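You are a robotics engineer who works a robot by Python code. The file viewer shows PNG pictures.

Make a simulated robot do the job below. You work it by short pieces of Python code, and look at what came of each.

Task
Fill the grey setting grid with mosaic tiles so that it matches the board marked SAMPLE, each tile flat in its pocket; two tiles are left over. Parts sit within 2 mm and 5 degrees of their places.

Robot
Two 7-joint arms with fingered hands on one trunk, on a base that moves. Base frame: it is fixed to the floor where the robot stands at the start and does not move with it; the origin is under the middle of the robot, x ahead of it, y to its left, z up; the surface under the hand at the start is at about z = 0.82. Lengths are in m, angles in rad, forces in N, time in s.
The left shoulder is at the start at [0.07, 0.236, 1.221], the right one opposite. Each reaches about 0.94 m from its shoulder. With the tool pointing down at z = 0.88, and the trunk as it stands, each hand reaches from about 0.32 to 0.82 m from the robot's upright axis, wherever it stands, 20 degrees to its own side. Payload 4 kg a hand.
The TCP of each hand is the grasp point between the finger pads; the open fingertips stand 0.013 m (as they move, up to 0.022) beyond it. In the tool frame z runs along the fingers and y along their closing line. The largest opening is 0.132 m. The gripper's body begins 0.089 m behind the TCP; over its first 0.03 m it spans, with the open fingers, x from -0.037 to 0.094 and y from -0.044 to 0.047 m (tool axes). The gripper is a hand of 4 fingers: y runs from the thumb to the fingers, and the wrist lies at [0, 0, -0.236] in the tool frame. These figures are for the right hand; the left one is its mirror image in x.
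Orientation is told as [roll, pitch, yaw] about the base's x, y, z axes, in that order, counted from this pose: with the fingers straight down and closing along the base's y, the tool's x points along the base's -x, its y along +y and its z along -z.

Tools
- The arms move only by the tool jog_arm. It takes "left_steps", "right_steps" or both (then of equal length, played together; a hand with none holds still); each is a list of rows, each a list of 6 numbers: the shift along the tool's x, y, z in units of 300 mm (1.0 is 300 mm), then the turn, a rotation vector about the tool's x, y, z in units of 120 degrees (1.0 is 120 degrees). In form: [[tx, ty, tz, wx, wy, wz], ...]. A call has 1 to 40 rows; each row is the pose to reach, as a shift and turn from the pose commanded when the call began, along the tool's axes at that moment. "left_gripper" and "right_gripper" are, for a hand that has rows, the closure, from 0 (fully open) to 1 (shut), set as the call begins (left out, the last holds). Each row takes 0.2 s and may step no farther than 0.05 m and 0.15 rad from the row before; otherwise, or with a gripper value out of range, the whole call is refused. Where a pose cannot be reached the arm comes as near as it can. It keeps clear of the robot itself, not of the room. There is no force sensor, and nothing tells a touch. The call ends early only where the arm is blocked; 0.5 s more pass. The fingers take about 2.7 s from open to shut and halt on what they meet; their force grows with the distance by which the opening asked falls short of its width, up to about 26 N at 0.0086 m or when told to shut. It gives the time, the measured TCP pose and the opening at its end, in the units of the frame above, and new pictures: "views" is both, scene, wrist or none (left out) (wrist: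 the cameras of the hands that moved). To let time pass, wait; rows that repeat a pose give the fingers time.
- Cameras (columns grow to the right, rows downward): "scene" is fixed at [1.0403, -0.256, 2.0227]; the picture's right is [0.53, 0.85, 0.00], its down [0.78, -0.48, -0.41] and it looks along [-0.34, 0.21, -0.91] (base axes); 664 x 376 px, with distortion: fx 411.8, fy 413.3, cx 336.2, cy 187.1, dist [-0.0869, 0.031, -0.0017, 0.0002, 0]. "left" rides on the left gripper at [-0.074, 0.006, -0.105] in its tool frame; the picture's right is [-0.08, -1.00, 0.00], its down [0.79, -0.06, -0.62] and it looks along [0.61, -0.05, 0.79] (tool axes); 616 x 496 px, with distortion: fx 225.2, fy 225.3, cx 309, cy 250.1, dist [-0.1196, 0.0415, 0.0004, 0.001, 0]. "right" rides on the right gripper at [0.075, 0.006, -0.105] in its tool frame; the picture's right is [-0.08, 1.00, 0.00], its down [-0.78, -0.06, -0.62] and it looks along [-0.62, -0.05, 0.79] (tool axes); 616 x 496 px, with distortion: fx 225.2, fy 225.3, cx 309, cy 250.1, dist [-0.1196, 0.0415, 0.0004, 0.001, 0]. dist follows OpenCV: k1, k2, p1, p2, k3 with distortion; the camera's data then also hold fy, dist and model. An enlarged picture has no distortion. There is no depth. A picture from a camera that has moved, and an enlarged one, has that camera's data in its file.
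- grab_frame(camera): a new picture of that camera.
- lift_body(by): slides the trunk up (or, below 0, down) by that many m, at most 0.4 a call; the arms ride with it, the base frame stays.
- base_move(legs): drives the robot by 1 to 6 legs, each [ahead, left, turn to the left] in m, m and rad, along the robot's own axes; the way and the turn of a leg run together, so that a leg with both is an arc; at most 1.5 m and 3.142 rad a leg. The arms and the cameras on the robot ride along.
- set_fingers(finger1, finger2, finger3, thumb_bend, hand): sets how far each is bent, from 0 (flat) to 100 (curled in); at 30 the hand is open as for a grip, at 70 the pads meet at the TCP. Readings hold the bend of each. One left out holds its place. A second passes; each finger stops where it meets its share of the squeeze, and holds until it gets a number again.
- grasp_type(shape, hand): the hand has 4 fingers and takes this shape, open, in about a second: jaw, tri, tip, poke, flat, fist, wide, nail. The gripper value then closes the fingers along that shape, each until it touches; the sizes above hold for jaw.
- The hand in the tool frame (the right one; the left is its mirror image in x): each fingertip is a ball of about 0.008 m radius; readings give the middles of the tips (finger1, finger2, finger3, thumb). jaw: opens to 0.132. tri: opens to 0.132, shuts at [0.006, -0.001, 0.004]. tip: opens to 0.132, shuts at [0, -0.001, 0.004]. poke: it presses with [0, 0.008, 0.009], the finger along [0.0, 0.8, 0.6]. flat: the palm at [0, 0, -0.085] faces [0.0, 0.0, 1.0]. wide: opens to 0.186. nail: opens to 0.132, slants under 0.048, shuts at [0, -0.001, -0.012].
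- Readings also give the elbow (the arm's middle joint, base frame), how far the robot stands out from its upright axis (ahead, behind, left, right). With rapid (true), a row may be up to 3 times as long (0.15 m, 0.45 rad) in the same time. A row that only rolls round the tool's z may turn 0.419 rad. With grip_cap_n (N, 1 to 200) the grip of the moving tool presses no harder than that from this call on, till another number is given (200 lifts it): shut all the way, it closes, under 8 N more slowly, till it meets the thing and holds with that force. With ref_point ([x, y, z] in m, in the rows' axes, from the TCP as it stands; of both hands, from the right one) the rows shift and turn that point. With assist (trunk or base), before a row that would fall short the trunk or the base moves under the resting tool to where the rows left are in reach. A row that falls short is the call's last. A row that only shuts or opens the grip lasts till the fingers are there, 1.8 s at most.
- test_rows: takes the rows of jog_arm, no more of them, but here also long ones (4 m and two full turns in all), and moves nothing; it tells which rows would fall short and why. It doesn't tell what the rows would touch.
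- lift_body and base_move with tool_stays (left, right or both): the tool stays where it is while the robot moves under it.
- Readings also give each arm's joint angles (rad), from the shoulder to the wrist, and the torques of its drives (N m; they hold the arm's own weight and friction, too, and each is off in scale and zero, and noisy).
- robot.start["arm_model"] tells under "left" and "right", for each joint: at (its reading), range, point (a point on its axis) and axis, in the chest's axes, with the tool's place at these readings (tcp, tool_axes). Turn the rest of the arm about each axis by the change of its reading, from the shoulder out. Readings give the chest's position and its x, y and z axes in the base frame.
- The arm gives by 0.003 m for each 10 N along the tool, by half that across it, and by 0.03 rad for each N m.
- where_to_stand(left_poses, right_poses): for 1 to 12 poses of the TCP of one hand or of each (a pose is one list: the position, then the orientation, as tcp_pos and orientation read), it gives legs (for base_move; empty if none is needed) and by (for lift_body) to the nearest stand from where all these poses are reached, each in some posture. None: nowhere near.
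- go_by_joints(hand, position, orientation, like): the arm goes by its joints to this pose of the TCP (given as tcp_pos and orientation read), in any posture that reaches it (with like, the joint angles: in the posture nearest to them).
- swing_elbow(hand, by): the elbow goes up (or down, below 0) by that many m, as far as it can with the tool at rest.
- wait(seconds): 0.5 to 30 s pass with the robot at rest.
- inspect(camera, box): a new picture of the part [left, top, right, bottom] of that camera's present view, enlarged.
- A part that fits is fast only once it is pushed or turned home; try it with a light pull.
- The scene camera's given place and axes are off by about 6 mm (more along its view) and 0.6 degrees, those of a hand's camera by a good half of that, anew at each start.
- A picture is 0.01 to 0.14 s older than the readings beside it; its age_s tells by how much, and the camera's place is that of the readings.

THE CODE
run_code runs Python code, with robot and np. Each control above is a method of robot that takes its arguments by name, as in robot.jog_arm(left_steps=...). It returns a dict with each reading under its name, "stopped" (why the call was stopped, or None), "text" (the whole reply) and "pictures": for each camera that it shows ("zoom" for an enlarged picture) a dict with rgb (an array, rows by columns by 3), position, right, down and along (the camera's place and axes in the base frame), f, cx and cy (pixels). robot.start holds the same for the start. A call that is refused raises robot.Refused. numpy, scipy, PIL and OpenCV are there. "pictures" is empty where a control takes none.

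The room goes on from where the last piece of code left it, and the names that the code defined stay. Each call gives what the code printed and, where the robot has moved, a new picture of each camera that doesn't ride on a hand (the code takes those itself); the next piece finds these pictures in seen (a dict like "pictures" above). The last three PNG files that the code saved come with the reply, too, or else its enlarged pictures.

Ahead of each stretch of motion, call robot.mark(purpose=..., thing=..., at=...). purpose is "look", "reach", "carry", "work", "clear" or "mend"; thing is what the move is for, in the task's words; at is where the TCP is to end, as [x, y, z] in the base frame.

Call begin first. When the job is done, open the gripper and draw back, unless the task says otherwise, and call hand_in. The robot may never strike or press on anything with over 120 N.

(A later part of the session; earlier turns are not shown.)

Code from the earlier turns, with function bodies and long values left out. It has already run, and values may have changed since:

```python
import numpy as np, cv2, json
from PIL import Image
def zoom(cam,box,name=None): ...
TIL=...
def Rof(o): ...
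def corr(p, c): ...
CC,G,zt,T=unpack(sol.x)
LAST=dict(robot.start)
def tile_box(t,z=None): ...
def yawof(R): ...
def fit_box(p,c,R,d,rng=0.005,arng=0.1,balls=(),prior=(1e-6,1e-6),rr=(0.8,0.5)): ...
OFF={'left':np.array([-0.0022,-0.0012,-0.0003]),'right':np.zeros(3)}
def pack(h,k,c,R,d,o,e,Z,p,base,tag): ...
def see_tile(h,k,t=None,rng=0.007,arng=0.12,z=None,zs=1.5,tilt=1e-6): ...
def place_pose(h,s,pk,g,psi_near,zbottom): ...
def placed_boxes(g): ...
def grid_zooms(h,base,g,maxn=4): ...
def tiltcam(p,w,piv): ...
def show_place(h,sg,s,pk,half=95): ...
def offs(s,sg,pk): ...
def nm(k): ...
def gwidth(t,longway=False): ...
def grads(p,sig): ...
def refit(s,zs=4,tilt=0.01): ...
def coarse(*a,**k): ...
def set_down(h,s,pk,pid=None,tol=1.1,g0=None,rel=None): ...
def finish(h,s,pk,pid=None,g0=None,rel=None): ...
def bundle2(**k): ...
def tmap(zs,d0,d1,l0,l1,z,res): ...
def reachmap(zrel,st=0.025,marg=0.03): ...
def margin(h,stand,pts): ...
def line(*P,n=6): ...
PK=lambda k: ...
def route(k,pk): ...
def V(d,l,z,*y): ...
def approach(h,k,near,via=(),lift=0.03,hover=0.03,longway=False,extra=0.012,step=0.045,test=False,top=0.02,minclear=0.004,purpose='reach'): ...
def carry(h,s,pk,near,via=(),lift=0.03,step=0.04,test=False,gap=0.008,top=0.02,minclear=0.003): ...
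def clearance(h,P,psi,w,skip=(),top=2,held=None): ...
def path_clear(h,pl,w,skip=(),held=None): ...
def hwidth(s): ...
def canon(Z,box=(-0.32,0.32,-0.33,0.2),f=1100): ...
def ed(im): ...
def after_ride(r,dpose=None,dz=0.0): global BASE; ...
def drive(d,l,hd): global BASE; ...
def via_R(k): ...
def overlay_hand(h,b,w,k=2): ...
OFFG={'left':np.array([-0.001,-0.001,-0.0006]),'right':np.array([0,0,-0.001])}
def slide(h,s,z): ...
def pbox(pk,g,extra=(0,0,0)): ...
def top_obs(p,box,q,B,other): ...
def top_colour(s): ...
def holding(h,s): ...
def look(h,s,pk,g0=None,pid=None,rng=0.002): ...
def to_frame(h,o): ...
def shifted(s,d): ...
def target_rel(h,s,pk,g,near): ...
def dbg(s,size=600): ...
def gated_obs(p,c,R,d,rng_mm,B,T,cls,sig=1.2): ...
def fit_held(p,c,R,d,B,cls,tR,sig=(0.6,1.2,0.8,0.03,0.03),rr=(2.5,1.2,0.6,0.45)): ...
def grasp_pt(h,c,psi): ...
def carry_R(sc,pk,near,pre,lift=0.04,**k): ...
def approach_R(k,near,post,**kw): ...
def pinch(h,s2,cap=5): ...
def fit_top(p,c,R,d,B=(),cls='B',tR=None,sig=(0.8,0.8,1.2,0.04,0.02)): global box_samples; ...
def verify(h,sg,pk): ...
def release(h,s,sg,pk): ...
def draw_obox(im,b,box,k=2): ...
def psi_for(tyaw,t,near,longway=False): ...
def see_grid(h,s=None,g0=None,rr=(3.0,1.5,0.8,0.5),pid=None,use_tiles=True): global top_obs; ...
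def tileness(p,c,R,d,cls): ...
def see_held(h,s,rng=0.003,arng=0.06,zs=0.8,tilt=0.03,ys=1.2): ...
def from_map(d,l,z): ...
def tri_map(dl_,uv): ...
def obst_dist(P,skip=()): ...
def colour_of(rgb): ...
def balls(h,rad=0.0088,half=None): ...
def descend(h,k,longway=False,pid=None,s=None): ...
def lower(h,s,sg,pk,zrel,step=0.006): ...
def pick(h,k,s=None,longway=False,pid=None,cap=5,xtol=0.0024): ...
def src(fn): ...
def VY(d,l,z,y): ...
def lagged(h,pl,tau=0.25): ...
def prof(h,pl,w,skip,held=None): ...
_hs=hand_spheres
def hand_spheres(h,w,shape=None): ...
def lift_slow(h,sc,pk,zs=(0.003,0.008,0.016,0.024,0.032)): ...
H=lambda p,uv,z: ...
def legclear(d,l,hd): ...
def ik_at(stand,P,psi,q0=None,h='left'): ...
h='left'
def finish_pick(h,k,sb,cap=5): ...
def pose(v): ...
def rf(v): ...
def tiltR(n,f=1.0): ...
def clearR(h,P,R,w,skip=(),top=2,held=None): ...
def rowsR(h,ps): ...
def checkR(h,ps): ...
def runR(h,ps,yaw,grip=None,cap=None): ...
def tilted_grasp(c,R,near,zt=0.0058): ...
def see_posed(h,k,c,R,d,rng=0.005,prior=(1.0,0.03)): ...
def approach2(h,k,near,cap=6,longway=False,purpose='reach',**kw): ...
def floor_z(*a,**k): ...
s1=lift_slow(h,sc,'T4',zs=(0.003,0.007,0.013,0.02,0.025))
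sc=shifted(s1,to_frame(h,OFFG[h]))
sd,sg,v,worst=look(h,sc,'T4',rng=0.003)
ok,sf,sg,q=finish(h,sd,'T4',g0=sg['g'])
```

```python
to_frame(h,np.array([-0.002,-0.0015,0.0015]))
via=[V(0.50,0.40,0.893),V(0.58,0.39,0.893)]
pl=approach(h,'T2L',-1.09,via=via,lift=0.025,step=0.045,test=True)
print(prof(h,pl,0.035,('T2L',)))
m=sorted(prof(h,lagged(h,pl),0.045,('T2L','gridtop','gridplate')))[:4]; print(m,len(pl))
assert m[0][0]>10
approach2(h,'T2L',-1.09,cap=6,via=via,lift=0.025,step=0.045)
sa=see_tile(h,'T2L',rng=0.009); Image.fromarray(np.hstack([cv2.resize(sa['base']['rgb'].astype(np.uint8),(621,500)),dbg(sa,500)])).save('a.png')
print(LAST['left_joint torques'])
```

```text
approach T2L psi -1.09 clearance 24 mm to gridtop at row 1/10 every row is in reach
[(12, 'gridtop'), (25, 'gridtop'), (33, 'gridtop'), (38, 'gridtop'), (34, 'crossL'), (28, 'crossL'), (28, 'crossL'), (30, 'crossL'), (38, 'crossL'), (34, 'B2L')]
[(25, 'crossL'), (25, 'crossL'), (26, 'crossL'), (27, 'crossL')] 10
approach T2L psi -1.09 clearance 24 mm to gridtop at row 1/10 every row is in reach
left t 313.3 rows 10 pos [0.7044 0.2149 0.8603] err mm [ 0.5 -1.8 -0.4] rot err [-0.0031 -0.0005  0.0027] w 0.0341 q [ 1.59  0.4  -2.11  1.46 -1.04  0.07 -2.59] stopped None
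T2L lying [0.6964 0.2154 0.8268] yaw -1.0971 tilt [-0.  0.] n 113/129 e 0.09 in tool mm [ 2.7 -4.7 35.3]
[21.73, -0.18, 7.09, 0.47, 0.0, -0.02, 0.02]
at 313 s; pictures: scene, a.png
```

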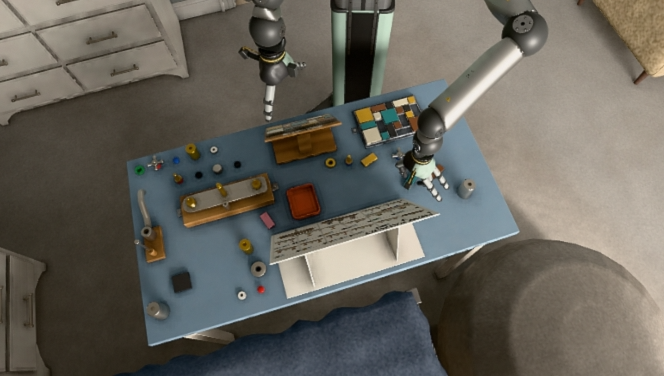

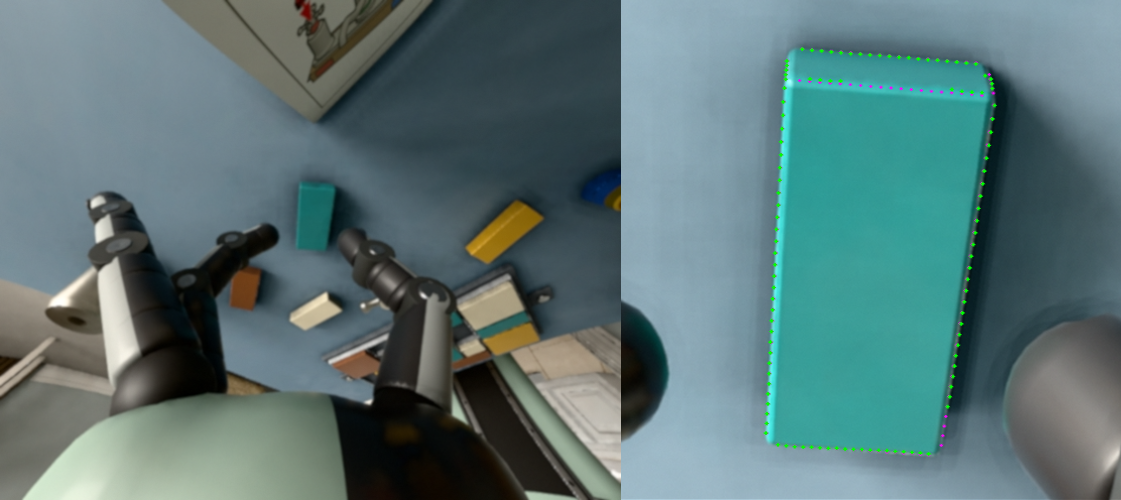

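```python
sc=pick(h,'T2L',s=sa,cap=8,xtol=0.002)
print(sc['loc'],LAST['left_width'],LAST['left_joint torques'])
```

```text
left t 314.8 rows 5 pos [0.7    0.2165 0.8342] err mm [ 0.3 -0.6  2.2] rot err [-0.0013 -0.0018  0.0024] w 0.0347 q [ 1.54  0.38 -2.13  1.42 -1.    0.05 -2.61] stopped None
T2L lying [0.6974 0.2156 0.8243] yaw -1.0931 tilt [-0.  0.] n 112/129 e 0.09 in tool mm [ 0.2 -0.3  9.2]
   TCP height by the readings 0.8341
left t 316.3 rows 5 pos [0.6989 0.2131 0.8345] err mm [-0.8 -4.   2.5] rot err [-0.0031  0.0018 -0.0006] w 0.0202 q [ 1.54  0.38 -2.13  1.42 -1.    0.05 -2.61] stopped None
[[-0.0234, 0.0909, -0.0029], [-0.0001, 0.0155, 0.0048], [0.0229, 0.0877, -0.0015], [0.0001, -0.02, 0.0028]] [12.0, 66.0, 14.0, 63.0]
T2L held [0.6955 0.2155 0.8247] yaw -1.1143 tilt [-0.011 -0.004] n 133/172 e 0.08 in tool mm [ 0.9 -1.9  8.9]
   side points (34, 31)
[ 0.00076354 -0.00192548  0.00913521] 0.0202 [19.54, 0.09, 5.84, -0.45, -0.23, -0.41, 0.03]
at 316 s; pictures: scene, b.png
```

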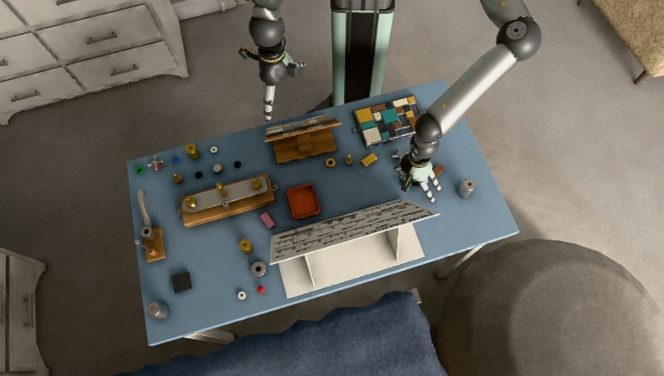

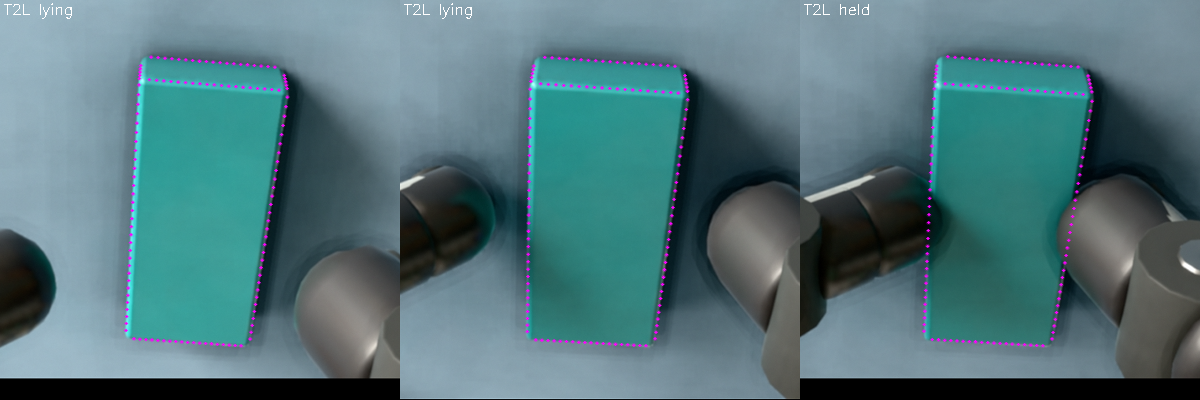

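```python
s1=lift_slow(h,sc,'T2a',zs=(0.004,0.010,0.018,0.026,0.035)); print(np.round(s1['locR'],3))
OFFG['left']=np.array([-0.001,-0.0025,0.001])
sc=shifted(s1,to_frame(h,OFFG[h]))
for via in ([V(0.58,0.43,0.89),V(0.48,0.475,0.885)],):
    pl=carry(h,sc,'T2a',-0.25,via=via,lift=0,step=0.032,top=0.012,test=True)
    print(prof(h,pl,0.023,('T2L',),held=sc))
    print(sorted(prof(h,lagged(h,pl),0.023,('T2L','gridtop','gridplate'),held=sc))[:3],len(pl))
```

```text
left t 317.8 rows 5 pos [0.7    0.2148 0.8693] err mm [ 0.3 -2.3  2.3] rot err [-0.0022 -0.0023  0.0024] w 0.0192 q [ 1.6   0.4  -2.1   1.48 -1.05  0.07 -2.58] stopped None
True [[-0.0234, 0.0785, 0.0039], [-0.0002, 0.0159, 0.005], [0.0224, 0.0803, 0.0017], [0.0001, -0.02, 0.0028]]
T2L held [0.6957 0.2156 0.8594] yaw -1.1075 tilt [-0.018 -0.003] n 124/172 e 0.03 in tool mm [ 0.9 -1.8  9.1]
   side points (35, 33)
[ 0.00089843 -0.0017879   0.0090712 ] [ 0.00076354 -0.00192548  0.00913521]
[[-1.    -0.011  0.003]
 [-0.011  1.    -0.016]
 [-0.003 -0.016 -1.   ]]
carry T2L psi -0.24 release 6.2 mm over the shoulder; clearance 19 mm to gridtop at row 8/10 every row is in reach
[(28, 'crossL'), (25, 'crossL'), (28, 'crossL'), (29, 'crossL'), (36, 'crossL'), (35, 'gridtop'), (32, 'gridtop'), (28, 'gridtop'), (23, 'gridtop'), (17, 'gridtop'), (8, 'gridtop')]
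[(24, 'crossL'), (24, 'crossL'), (24, 'crossL')] 11
at 318 s; pictures: scene, a.png
```

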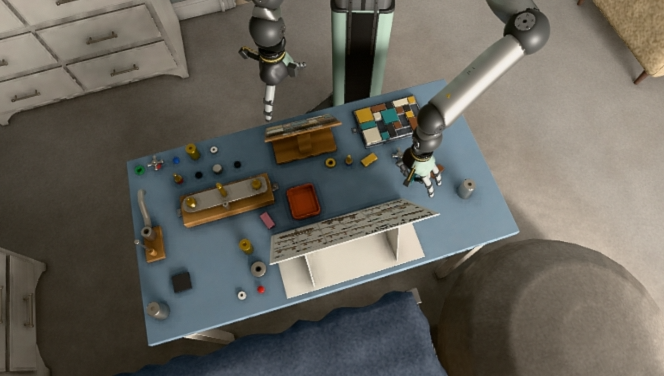

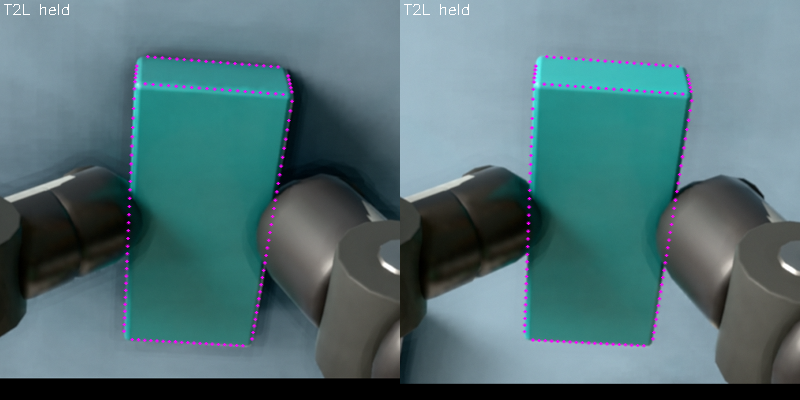

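```python
carry(h,sc,'T2a',-0.25,via=[V(0.58,0.43,0.89),V(0.48,0.475,0.885)],lift=0,step=0.032,top=0.012)
sd,sg,v,worst=look(h,sc,'T2a',rng=0.003)
print(v,worst,sg['g']-G,sg['e'],sg['n'],np.round(sd['locR'],3))
Image.fromarray(np.hstack([show_place(h,sg,sd,'T2a',120),dbg(sd,500)])).save('a.png')
```

```text
carry T2L psi -0.24 release 6.2 mm over the shoulder; clearance 19 mm to gridtop at row 8/10 every row is in reach
left t 320.6 rows 11 pos [0.4924 0.3868 0.8605] err mm [-1.3 -3.3  2.7] rot err [0.0019 0.0037 0.0049] w 0.0191 q [ 1.48  0.72 -2.12  2.36 -1.16 -0.48 -1.25] stopped None
T2L held [0.4914 0.386  0.8498] yaw -0.2455 tilt [-0.001 -0.019] n 141/172 e 0.04 in tool mm [ 0.8 -1.8  9.1]
   side points (35, 30)
   depth by size/by x: used 9.1 (x says 9.1) colour [ 46 135 131]
grid [ 0.4803  0.2913 -0.2477  0.027   0.8308] vs G mm [-0.9  0.2  0.2] dyaw 0.0003 tilt [-0.0003  0.0013] n walls 100 tiles 236 e 0.046
tile off pocket: d 1.06 l -0.05 mm, yaw 0.13 deg, underside above wall shoulder 14.0 mm
[ 1.06372848 -0.05065282 18.97656847] 1.1035476347790794 [-0.00092155  0.0002411   0.00028569  0.          0.00024358] 0.04629698452718008 336 [[-1.    -0.011 -0.   ]
 [-0.011  1.    -0.017]
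 [ 0.    -0.017 -1.   ]]
at 321 s; pictures: scene, a.png
```

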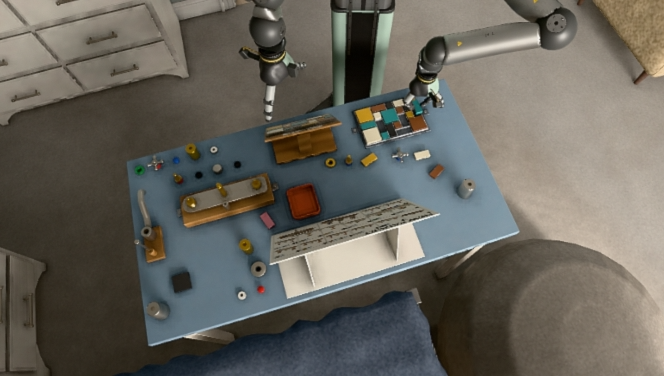

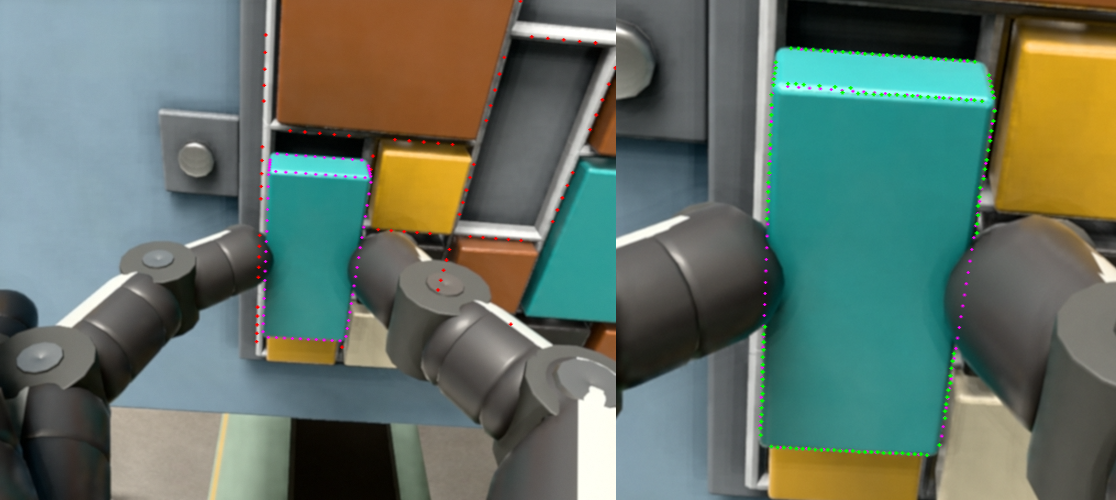

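```python
ok,sf,sg,q=finish(h,sd,'T2a',g0=sg['g'])
print(ok)
if q is not None: Image.fromarray(q['im']).save('b.png')
```

```text
T2L held [0.4914 0.386  0.8498] yaw -0.2456 tilt [-0.001 -0.02 ] n 142/172 e 0.04 in tool mm [ 0.8 -1.8  9.1]
   side points (35, 30)
   depth by size/by x: used 9.1 (x says 9.1) colour [ 46 137 132]
grid [ 0.4804  0.2913 -0.2476  0.027   0.8308] vs G mm [-0.9  0.3  0.2] dyaw 0.0004 tilt [0.     0.0013] n walls 97 tiles 236 e 0.051
tile off pocket: d 1.07 l -0.06 mm, yaw 0.11 deg, underside above wall shoulder 14.0 mm
left t 321.6 rows 3 pos [0.4927 0.3882 0.8527] err mm [-0.2 -2.1  2.7] rot err [0.0019 0.0037 0.0069] w 0.0191 q [ 1.46  0.72 -2.13  2.34 -1.14 -0.5  -1.27] stopped None
T2L held [0.4905 0.3862 0.8417] yaw -0.2434 tilt [ 0.009 -0.017] n 144/172 e 0.05 in tool mm [ 0.9 -1.9  9.3]
   side points (35, 31)
   depth by size/by x: used 9.2 (x says 9.1) colour [ 49 140 135]
grid [ 0.4802  0.2907 -0.2469  0.027   0.8303] vs G mm [-1.1 -0.3 -0.3] dyaw 0.0011 tilt [-0.0001  0.0006] n walls 96 tiles 244 e 0.052
tile off pocket: d 0.30 l 0.52 mm, yaw 0.20 deg, underside above wall shoulder 6.6 mm
left t 323.1 rows 1 pos [0.4926 0.3882 0.8529] err mm [-0.3 -2.1  2.9] rot err [0.0019 0.0037 0.0069] w 0.0349 q [ 1.46  0.72 -2.13  2.34 -1.14 -0.5  -1.27] stopped None
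T2a in T2a [0.49   0.3851 0.8301] yaw -0.2468 tilt [0.018 0.   ] n 136/136 e 0.04 in tool mm [ 1.1 -3.1 20.9]
tile off pocket: d -0.02 l -0.71 mm, yaw 0.01 deg, underside above wall shoulder -5.1 mm
   if flat on the floor: d 0.42 l -0.67 colour T
True
at 323 s; pictures: scene, a.png, b.png
```

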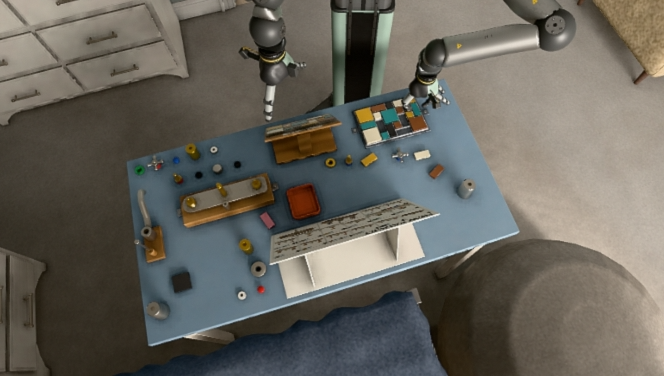

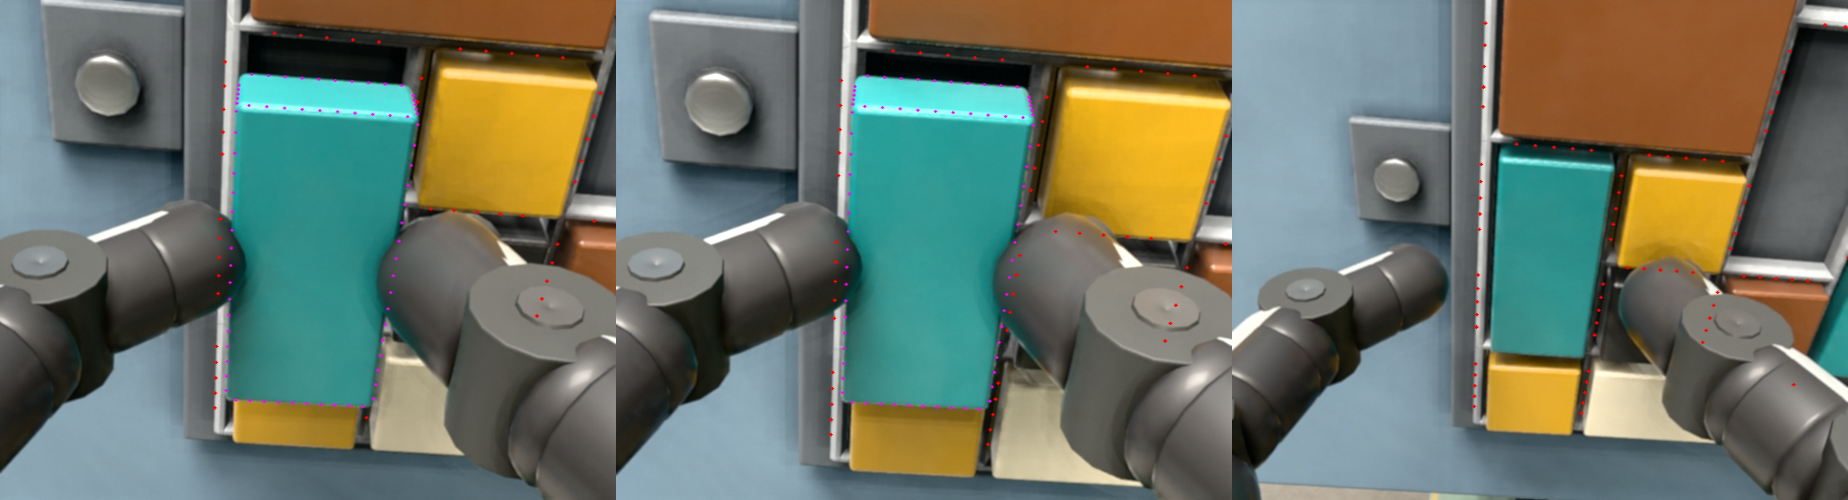

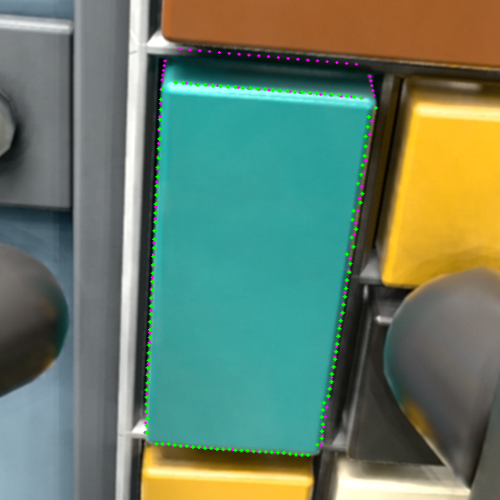

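```python
Z2=zoom('scene',[415,150,470,190]); p2=corr(Z2,CC['scene'])
c,R,d=tile_box(TIL['B2L']); c3,R3,o,e,_=fit_box(p2,c,R,d,0.004,0.1); print('B2L',c3,yawof(R3),e,len(o['S']),o['n'],TIL['B2L'])
assert e<0.2 and np.linalg.norm(c3[:2]-c[:2])<0.003
to_frame(h,np.array([-0.004,-0.0015,0.001]))
via=[V(0.50,0.487,0.885)]
pl=approach(h,'B2L',0.27,via=via,lift=0.022,step=0.045,test=True,longway=True)
print(prof(h,pl,0.062,('B2L',)))
m=sorted(prof(h,lagged(h,pl),0.062,('B2L','gridtop','gridplate')))[:4]; print(m,len(pl))
assert m[0][0]>10
approach2(h,'B2L',0.27,cap=8,via=via,lift=0.022,step=0.045,longway=True)
sa=see_tile(h,'B2L',rng=0.009); Image.fromarray(np.hstack([cv2.resize(sa['base']['rgb'].astype(np.uint8),(621,500)),dbg(sa,500)])).save('a.png')
print(LAST['left_joint torques'])
```

```text
B2L [0.71583002 0.31045475 0.8249612 ] -1.300513577703287 0.09275130608699902 126 129 [0.7157682860863079, 0.3105981128923866, -1.3021933311687806, 2, 1]
approach B2L psi 0.27 clearance 23 mm to gridtop at row 1/9 every row is in reach
[(12, 'gridtop'), (23, 'gridtop'), (29, 'gridtop'), (35, 'gridtop'), (41, 'crossL'), (41, 'C2L'), (54, 'C2L'), (57, 'C2L'), (50, 'C2L')]
[(39, 'crossL'), (40, 'crossL'), (41, 'crossL'), (42, 'C2L')] 9
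approach B2L psi 0.27 clearance 23 mm to gridtop at row 1/9 every row is in reach
left t 326.0 rows 9 pos [0.7198 0.3115 0.8641] err mm [-0.3 -1.9  2.9] rot err [-0.0067 -0.0019 -0.0006] w 0.0617 q [ 1.55  0.7  -2.02  1.65 -1.1  -0.06 -1.36] stopped None
B2L lying [0.7112 0.3108 0.8236] yaw -1.3065 tilt [0. 0.] n 119/141 e 0.03 in tool mm [ 5.1  0.5 38.5]
[18.76, -0.75, 7.34, 1.18, -0.21, 0.13, 0.02]
at 326 s; pictures: scene, a.png
```

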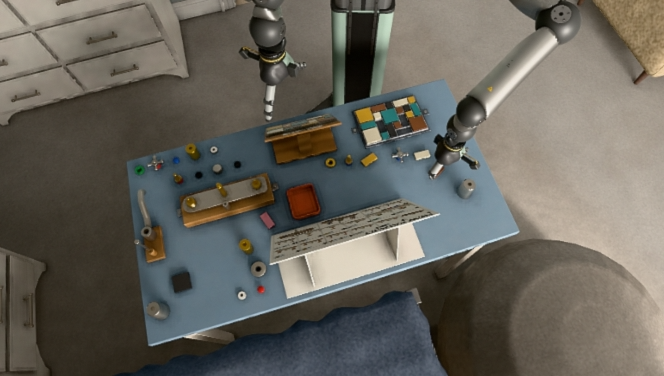

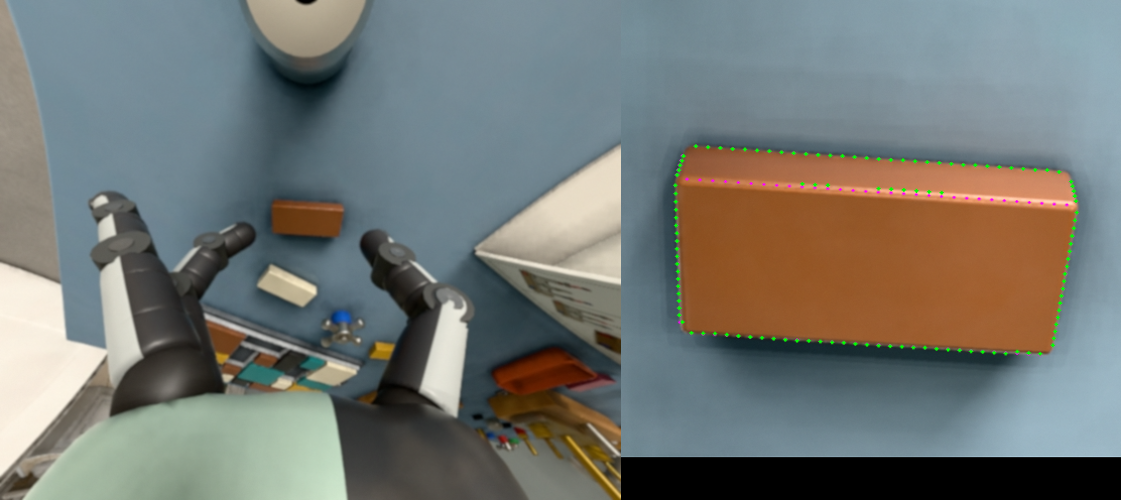

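```python
sc=pick(h,'B2L',s=sa,cap=8,xtol=0.002,longway=True)
print(sc['loc'],LAST['left_width'],LAST['left_joint torques'])
```

```text
left t 327.3 rows 5 pos [0.7157 0.3105 0.8342] err mm [ 0.  -3.2  4.1] rot err [-0.0015  0.0017  0.0036] w 0.0623 q [ 1.49  0.67 -2.03  1.6  -1.06 -0.08 -1.38] stopped None
B2L lying [0.7121 0.3118 0.8226] yaw -1.3063 tilt [ 0. -0.] n 127/141 e 0.04 in tool mm [-0.3 -0.6  8.5]
   TCP height by the readings 0.8342
left t 329.0 rows 5 pos [0.716  0.31   0.8339] err mm [ 0.3 -3.7  3.8] rot err [-0.0058 -0.0016  0.0026] w 0.0465 q [ 1.49  0.67 -2.03  1.6  -1.05 -0.08 -1.38] stopped None
[[-0.0228, 0.0906, -0.0019], [0.0001, 0.0304, 0.0042], [0.0239, 0.0917, -0.0034], [-0.0002, -0.0311, 0.0032]] [13.0, 56.0, 12.0, 56.0]
B2L held [0.7118 0.312  0.8226] yaw -1.2959 tilt [0.007 0.015] n 150/188 e 0.06 in tool mm [-0.1 -0.2  8.5]
   side points (12, 12)
[-9.47266105e-05 -1.70610417e-04  8.92554513e-03] 0.0465 [16.91, 0.29, 6.22, 1.45, -0.09, 0.07, -0.05]
at 329 s; pictures: scene, b.png
```

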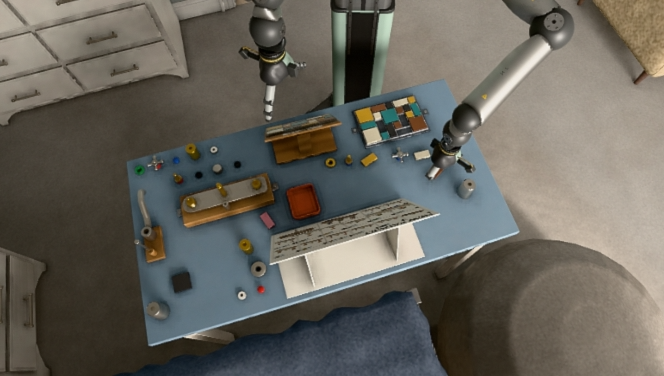

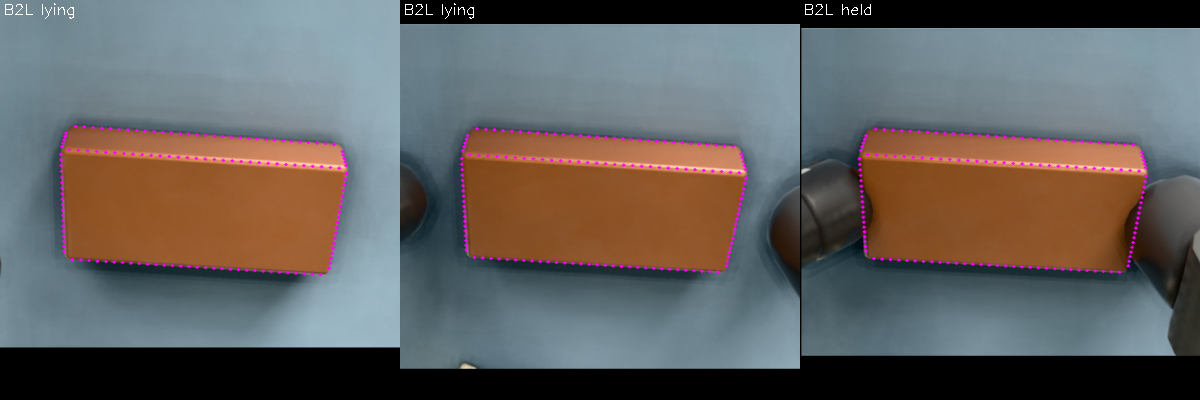

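```python
s1=lift_slow(h,sc,'B2b',zs=(0.004,0.010,0.018,0.026,0.035)); print(np.round(s1['locR'],3))
OFFG['left']=np.array([-0.001,-0.003,0.002])
sc=shifted(s1,to_frame(h,OFFG[h]))
for via in ([V(0.56,0.45,0.89),V(0.47,0.39,0.89)],):
    pl=carry(h,sc,'B2b',1.32,via=via,lift=0,step=0.032,top=0.014,test=True)
    print(prof(h,pl,0.05,('B2L',),held=sc))
    print(sorted(prof(h,lagged(h,pl),0.05,('B2L','gridtop','gridplate'),held=sc))[:3],len(pl))
```

```text
left t 330.4 rows 5 pos [0.7152 0.3127 0.8663] err mm [-0.5 -1.   1.2] rot err [-0.0058 -0.0016  0.0026] w 0.0462 q [ 1.54  0.7  -2.    1.66 -1.11 -0.06 -1.35] stopped None
True [[-0.0235, 0.0849, 0.0005], [0.0001, 0.0304, 0.0042], [0.023, 0.0802, 0.0033], [-0.0002, -0.0311, 0.0032]]
B2L held [0.7117 0.312  0.8574] yaw -1.3012 tilt [0.005 0.002] n 150/188 e 0.03 in tool mm [ 0.  -0.2  8.7]
   side points (12, 12)
[ 3.86032417e-05 -1.74124583e-04  8.73414141e-03] [-9.47266105e-05 -1.70610417e-04  8.92554513e-03]
[[-0.002 -1.    -0.005]
 [-1.     0.002 -0.004]
 [ 0.004  0.005 -1.   ]]
carry B2L psi 1.32 release 6.7 mm over the shoulder; clearance 21 mm to gridtop at row 7/9 every row is in reach
[(35, 'C2L'), (40, 'C2L'), (31, 'crossL'), (24, 'crossL'), (24, 'crossL'), (25, 'crossL'), (27, 'crossL'), (28, 'gridtop'), (18, 'gridtop'), (9, 'gridtop')]
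[(23, 'crossL'), (23, 'crossL'), (24, 'crossL')] 10
at 330 s; pictures: scene, a.png
```

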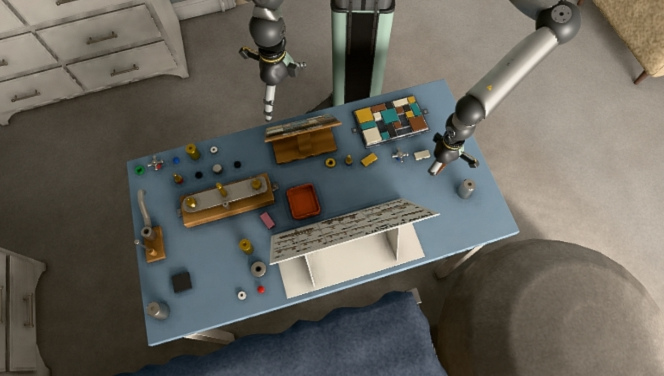

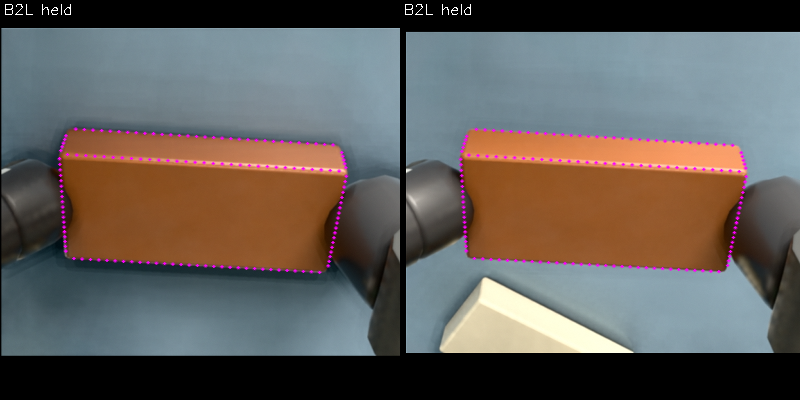

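```python
carry(h,sc,'B2b',1.32,via=[V(0.56,0.45,0.89),V(0.47,0.39,0.89)],lift=0,step=0.03,top=0.014)
sd,sg,v,worst=look(h,sc,'B2b',rng=0.003)
print(v,worst,sg['g']-G,sg['e'],sg['n'],np.round(sd['locR'],3))
Image.fromarray(np.hstack([show_place(h,sg,sd,'B2b',120),dbg(sd,500)])).save('a.png')
```

```text
carry B2L psi 1.32 release 6.7 mm over the shoulder; clearance 20 mm to gridtop at row 8/10 every row is in reach
left t 333.7 rows 11 pos [0.4857 0.2496 0.8606] err mm [ 0.5 -1.9  3.6] rot err [-0.0027  0.0017  0.0035] w 0.0462 q [ 1.48  0.34 -1.99  2.06 -1.2  -0.29  0.42] stopped None
B2L held [0.4844 0.2484 0.8503] yaw -0.2549 tilt [0.022 0.01 ] n 151/188 e 0.05 in tool mm [-0.  -0.3  8.7]
   side points (13, 12)
   depth by size/by x: used 8.6 (x says 8.6) colour [114  64  25]
grid [ 0.4801  0.291  -0.2478  0.027   0.8301] vs G mm [-1.2  0.  -0.4] dyaw 0.0003 tilt [ 0.0012 -0.0014] n walls 53 tiles 172 e 0.06
tile off pocket: d 1.18 l 0.36 mm, yaw -0.41 deg, underside above wall shoulder 15.2 mm
[ 1.17857711  0.35717233 20.2089298 ] 1.3032898259174026 [-1.19744081e-03  8.75345778e-06  2.51366571e-04  0.00000000e+00
 -4.30997279e-04] 0.060370661009968775 225 [[ 0.006 -1.    -0.01 ]
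 [-1.    -0.005 -0.018]
 [ 0.018  0.01  -1.   ]]
at 334 s; pictures: scene, a.png
```

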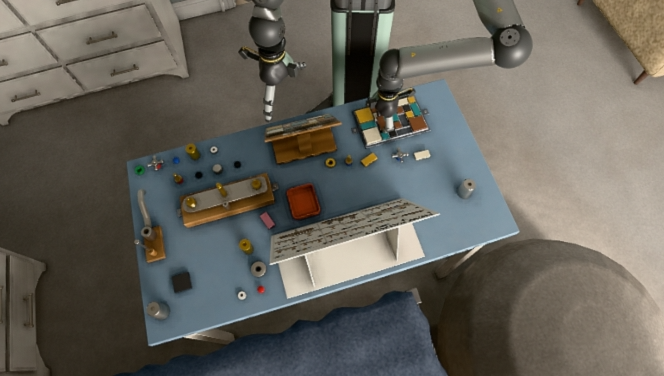

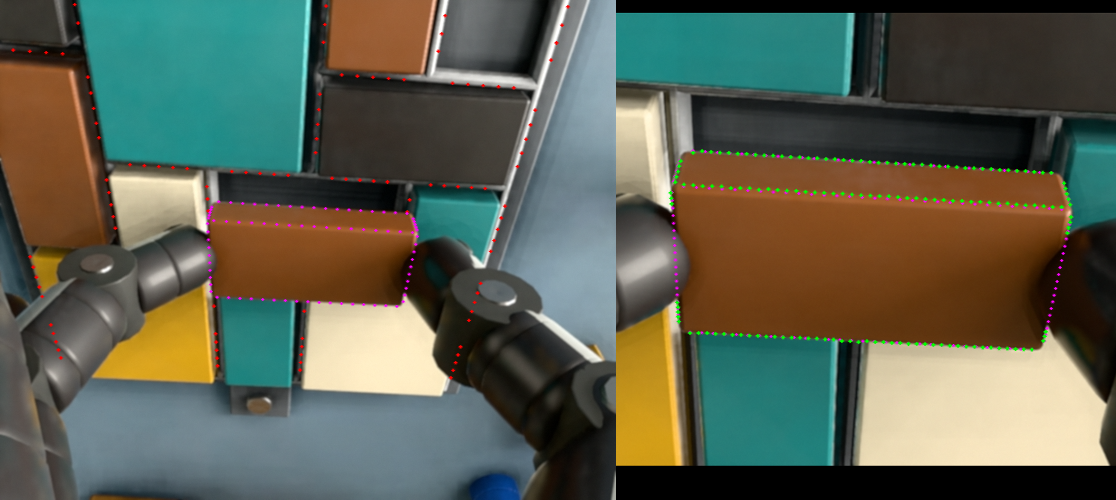

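```python
ok,sf,sg,q=finish(h,sd,'B2b',g0=sg['g'])
print(ok)
if q is not None: Image.fromarray(q['im']).save('b.png')
```

```text
B2L held [0.4845 0.2484 0.8502] yaw -0.2567 tilt [0.028 0.016] n 151/188 e 0.03 in tool mm [-0.  -0.3  8.7]
   side points (13, 12)
   depth by size/by x: used 8.6 (x says 8.6) colour [129  74  29]
grid [ 0.4801  0.291  -0.2475  0.027   0.8301] vs G mm [-1.2  0.  -0.5] dyaw 0.0005 tilt [ 0.0013 -0.001 ] n walls 53 tiles 179 e 0.053
tile off pocket: d 1.18 l 0.34 mm, yaw -0.53 deg, underside above wall shoulder 15.3 mm
left t 334.8 rows 4 pos [0.4833 0.2484 0.8519] err mm [-1.  -3.   3.4] rot err [-0.0029  0.0007  0.0022] w 0.0462 q [ 1.46  0.34 -2.    2.04 -1.19 -0.31  0.42] stopped None
B2L held [0.4835 0.2486 0.842 ] yaw -0.2497 tilt [0.029 0.016] n 152/188 e 0.03 in tool mm [-0.2 -0.2  8.5]
   side points (14, 12)
   depth by size/by x: used 8.6 (x says 8.6) colour [128  72  28]
grid [ 0.4807  0.2912 -0.2503  0.027   0.8309] vs G mm [-0.5  0.2  0.4] dyaw -0.0023 tilt [ 0.0021 -0.0011] n walls 41 tiles 190 e 0.046
tile off pocket: d -0.31 l -0.16 mm, yaw 0.03 deg, underside above wall shoulder 6.1 mm
left t 336.5 rows 1 pos [0.4832 0.2483 0.8521] err mm [-1.1 -3.1  3.6] rot err [-0.0024  0.0027  0.0022] w 0.0615 q [ 1.46  0.34 -2.    2.04 -1.19 -0.31  0.42] stopped None
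B2b in B2b [0.4837 0.2481 0.8308] yaw -0.26 tilt [-0.005  0.026] n 136/136 e 0.04 in tool mm [ 0.1 -0.5 19.7]
tile off pocket: d -0.04 l -0.44 mm, yaw -0.56 deg, underside above wall shoulder -5.0 mm
   if flat on the floor: d -0.06 l -0.05 colour B
True
at 337 s; pictures: scene, a.png, b.png
```

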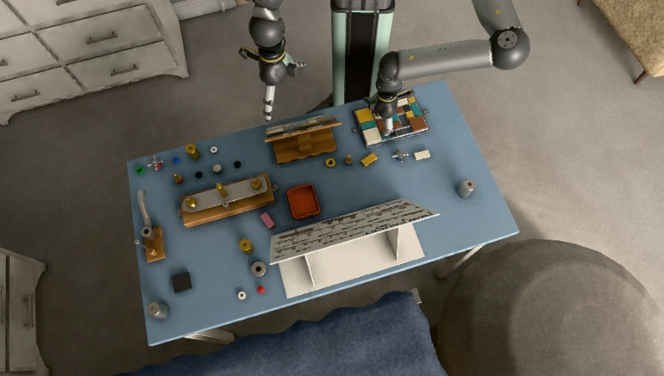

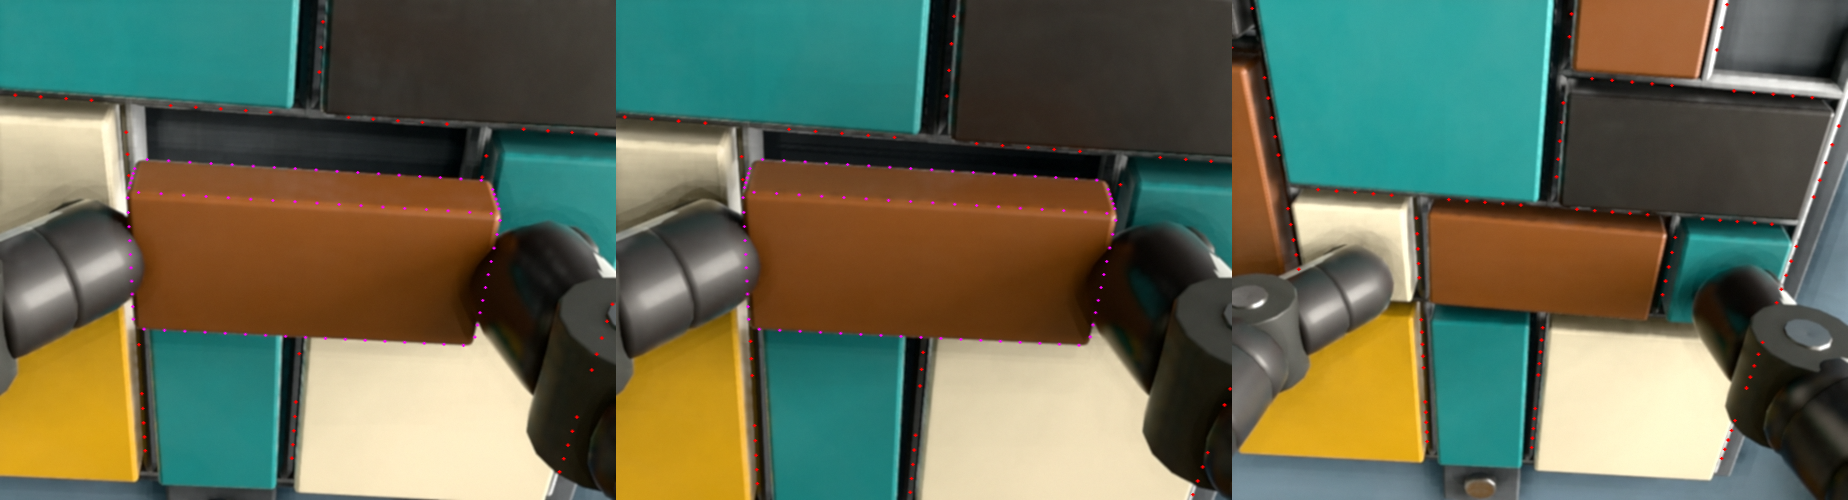

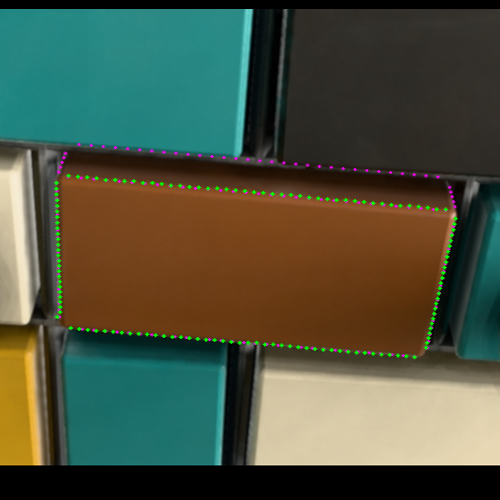

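```python
o0=OFF[h].copy(); to_frame(h,np.array([-0.002,-0.002,0.002]))
for via in ([V(0.48,0.325,0.885)],[V(0.49,0.33,0.89,1.45)]):
    pl=approach(h,'Y2',1.66,via=via,lift=0.022,step=0.04,test=True)
    print(prof(h,pl,0.035,('Y2',)))
    print(sorted(prof(h,lagged(h,pl),0.045,('Y2','gridtop','gridplate')))[:4],len(pl))
psi=pl[-1][1]; P=grasp_pt(h,tile_box(TIL['Y2'])[0],psi)
print([(round(v*1e3),n_) for v,n_ in clearance(h,P,psi,0.035,skip=('Y2',),top=6)])
S=_hs(h,0.035); Q=S[:,:3]@Rof([0,0,psi]).T+P; o=obst_dist(Q,('Y2',)); print('idle fingers up:',sorted((round(float((v-S[:,3]).min())*1e3),k) for k,v in o.items())[:5])
to_frame(h,o0)
```

```text
approach Y2 psi 1.66 clearance 17 mm to gridtop at row 6/7 every row is in reach
[(11, 'gridtop'), (21, 'gridtop'), (30, 'gridtop'), (31, 'crossL'), (32, 'sample'), (23, 'sample'), (17, 'gridtop')]
[(25, 'sample'), (26, 'sample'), (27, 'sample'), (28, 'sample')] 7
approach Y2 psi 1.66 clearance 17 mm to gridtop at row 7/8 every row is in reach
[(11, 'gridtop'), (20, 'gridtop'), (30, 'gridtop'), (31, 'crossL'), (33, 'crossL'), (31, 'sample'), (24, 'sample'), (17, 'gridtop')]
[(26, 'sample'), (27, 'sample'), (27, 'sample'), (28, 'crossL')] 8
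[(0, 'gridplate'), (6, 'gridtop'), (24, 'sbase'), (31, 'bvalve'), (42, 'crossL'), (45, 'sample')]
idle fingers up: [(8, 'gridplate'), (11, 'gridtop'), (24, 'sbase'), (31, 'bvalve'), (42, 'crossL')]
at 337 s; pictures: scene
```

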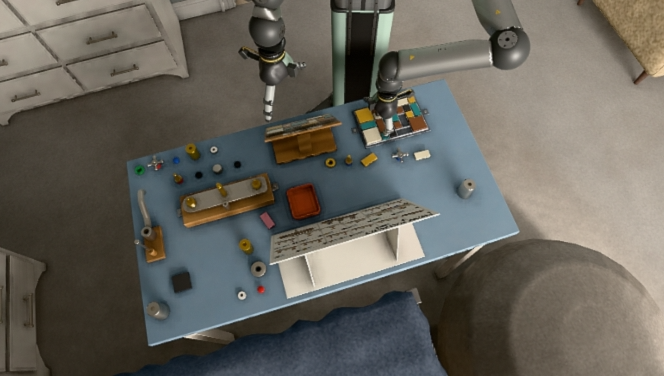

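```python
to_frame(h,np.array([-0.002,-0.002,0.002]))
approach2(h,'Y2',1.66,cap=8,via=[V(0.48,0.325,0.885)],lift=0.022,step=0.04)
sa=see_tile(h,'Y2',rng=0.009); Image.fromarray(np.hstack([cv2.resize(sa['base']['rgb'].astype(np.uint8),(621,500)),dbg(sa,500)])).save('a.png')
print(LAST['left_joint torques'])
```

```text
approach Y2 psi 1.66 clearance 17 mm to gridtop at row 6/7 every row is in reach
left t 338.4 rows 7 pos [0.5685 0.1477 0.8616] err mm [ 0.5 -1.6  1.4] rot err [ 0.0001 -0.001   0.006 ] w 0.0346 q [ 1.48  0.21 -1.92  1.58 -1.21 -0.09  0.47] stopped None
Y2 lying [0.5648 0.1482 0.8257] yaw -1.4787 tilt [ 0. -0.] n 129/129 e 0.05 in tool mm [-1.   1.2 36.5]
[20.04, -0.58, 7.63, 1.87, 0.0, 0.12, 0.02]
at 338 s; pictures: scene, a.png
```

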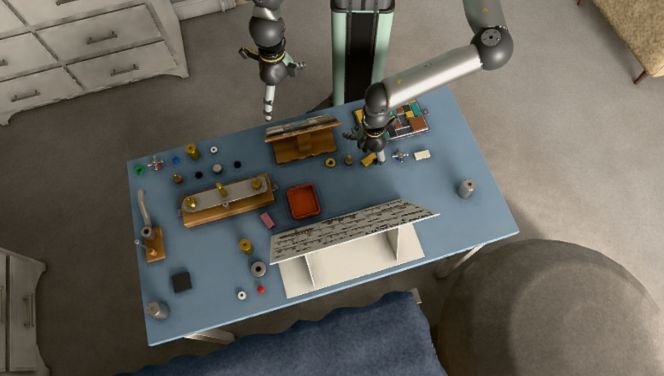

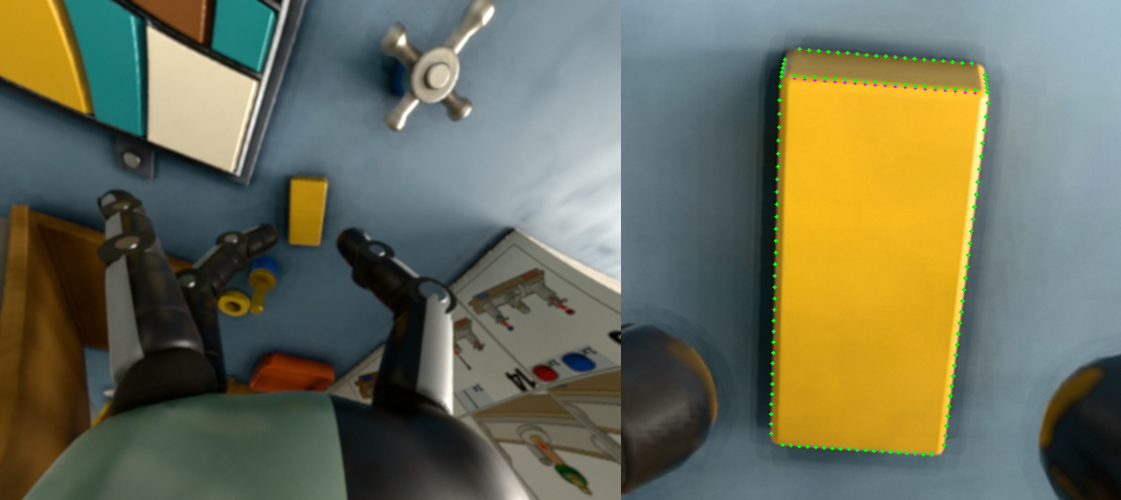

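```python
sc=pick(h,'Y2',s=sa,cap=8,xtol=0.002)
print(sc['loc'],LAST['left_width'],LAST['left_joint torques'])
```

```text
left t 339.9 rows 5 pos [0.5647 0.1488 0.8339] err mm [-0.9 -1.9  3.2] rot err [0.002  0.0002 0.0013] w 0.0351 q [ 1.44  0.19 -1.94  1.54 -1.17 -0.12  0.44] stopped None
Y2 lying [0.5656 0.1482 0.8243] yaw -1.478 tilt [ 0. -0.] n 129/129 e 0.05 in tool mm [ 0.7 -1.9  8.4]
   TCP height by the readings 0.8339
left t 341.4 rows 5 pos [0.5651 0.1474 0.8333] err mm [-0.5 -3.3  2.6] rot err [-0.0004 -0.0071  0.0033] w 0.0213 q [ 1.44  0.19 -1.95  1.54 -1.17 -0.13  0.44] stopped None
[[-0.0223, 0.0949, -0.0058], [0.0001, 0.0162, 0.0041], [0.0224, 0.0912, -0.0024], [0.0, -0.0199, 0.0036]] [9.0, 65.0, 13.0, 63.0]
Y2 held [0.5649 0.1482 0.8241] yaw -1.4811 tilt [0.003 0.01 ] n 144/172 e 0.06 in tool mm [ 0.7 -1.2  8.6]
   side points (34, 33)
[ 0.00061191 -0.0012024   0.00900318] 0.0213 [16.81, -1.26, 6.87, 2.51, 0.19, 0.68, -0.03]
at 341 s; pictures: scene, b.png
```

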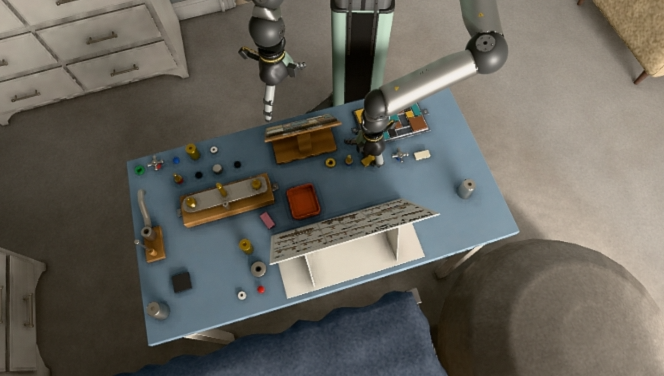

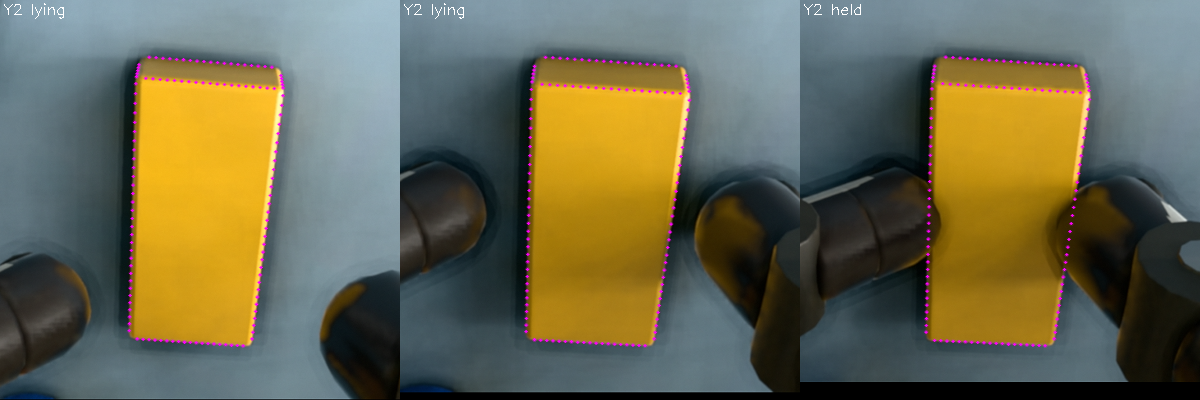

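```python
s1=lift_slow(h,sc,'Y2',zs=(0.004,0.010,0.018,0.026,0.035)); print(np.round(s1['locR'],3))
OFFG['left']=np.array([-0.0003,-0.003,0.0022])
sc=shifted(s1,to_frame(h,OFFG[h]))
for via in ([V(0.47,0.33,0.885)],):
    pl=carry(h,sc,'Y2',1.32,via=via,lift=0,step=0.03,top=0.014,test=True)
    print(prof(h,pl,0.023,('Y2',),held=sc))
    print(sorted(prof(h,lagged(h,pl),0.023,('Y2','gridtop','gridplate'),held=sc))[:3],len(pl))
```

```text
left t 343.1 rows 5 pos [0.5664 0.1478 0.8683] err mm [ 0.8 -2.9  2.6] rot err [ 0.0021 -0.0008  0.0023] w 0.021 q [ 1.49  0.21 -1.9   1.6  -1.23 -0.1   0.47] stopped None
True [[-0.0226, 0.0788, 0.0038], [0.0001, 0.0162, 0.0041], [0.0224, 0.0784, 0.0036], [-0.0001, -0.0186, 0.0026]]
Y2 held [0.5647 0.1481 0.8588] yaw -1.4801 tilt [0.019 0.009] n 146/172 e 0.05 in tool mm [ 0.7 -1.   8.8]
   side points (35, 33)
[ 0.00070568 -0.00099794  0.0088315 ] [ 0.00061191 -0.0012024   0.00900318]
[[ 1.     0.002 -0.009]
 [ 0.001 -1.    -0.021]
 [-0.009  0.021 -1.   ]]
carry Y2 psi 1.32 release 6.1 mm over the shoulder; clearance 18 mm to gridtop at row 5/7 every row is in reach
[(23, 'gridtop'), (30, 'gridtop'), (32, 'crossL'), (26, 'crossL'), (27, 'crossL'), (24, 'gridtop'), (16, 'gridtop'), (8, 'gridtop')]
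[(25, 'crossL'), (25, 'crossL'), (25, 'crossL')] 8
at 343 s; pictures: scene, a.png
```

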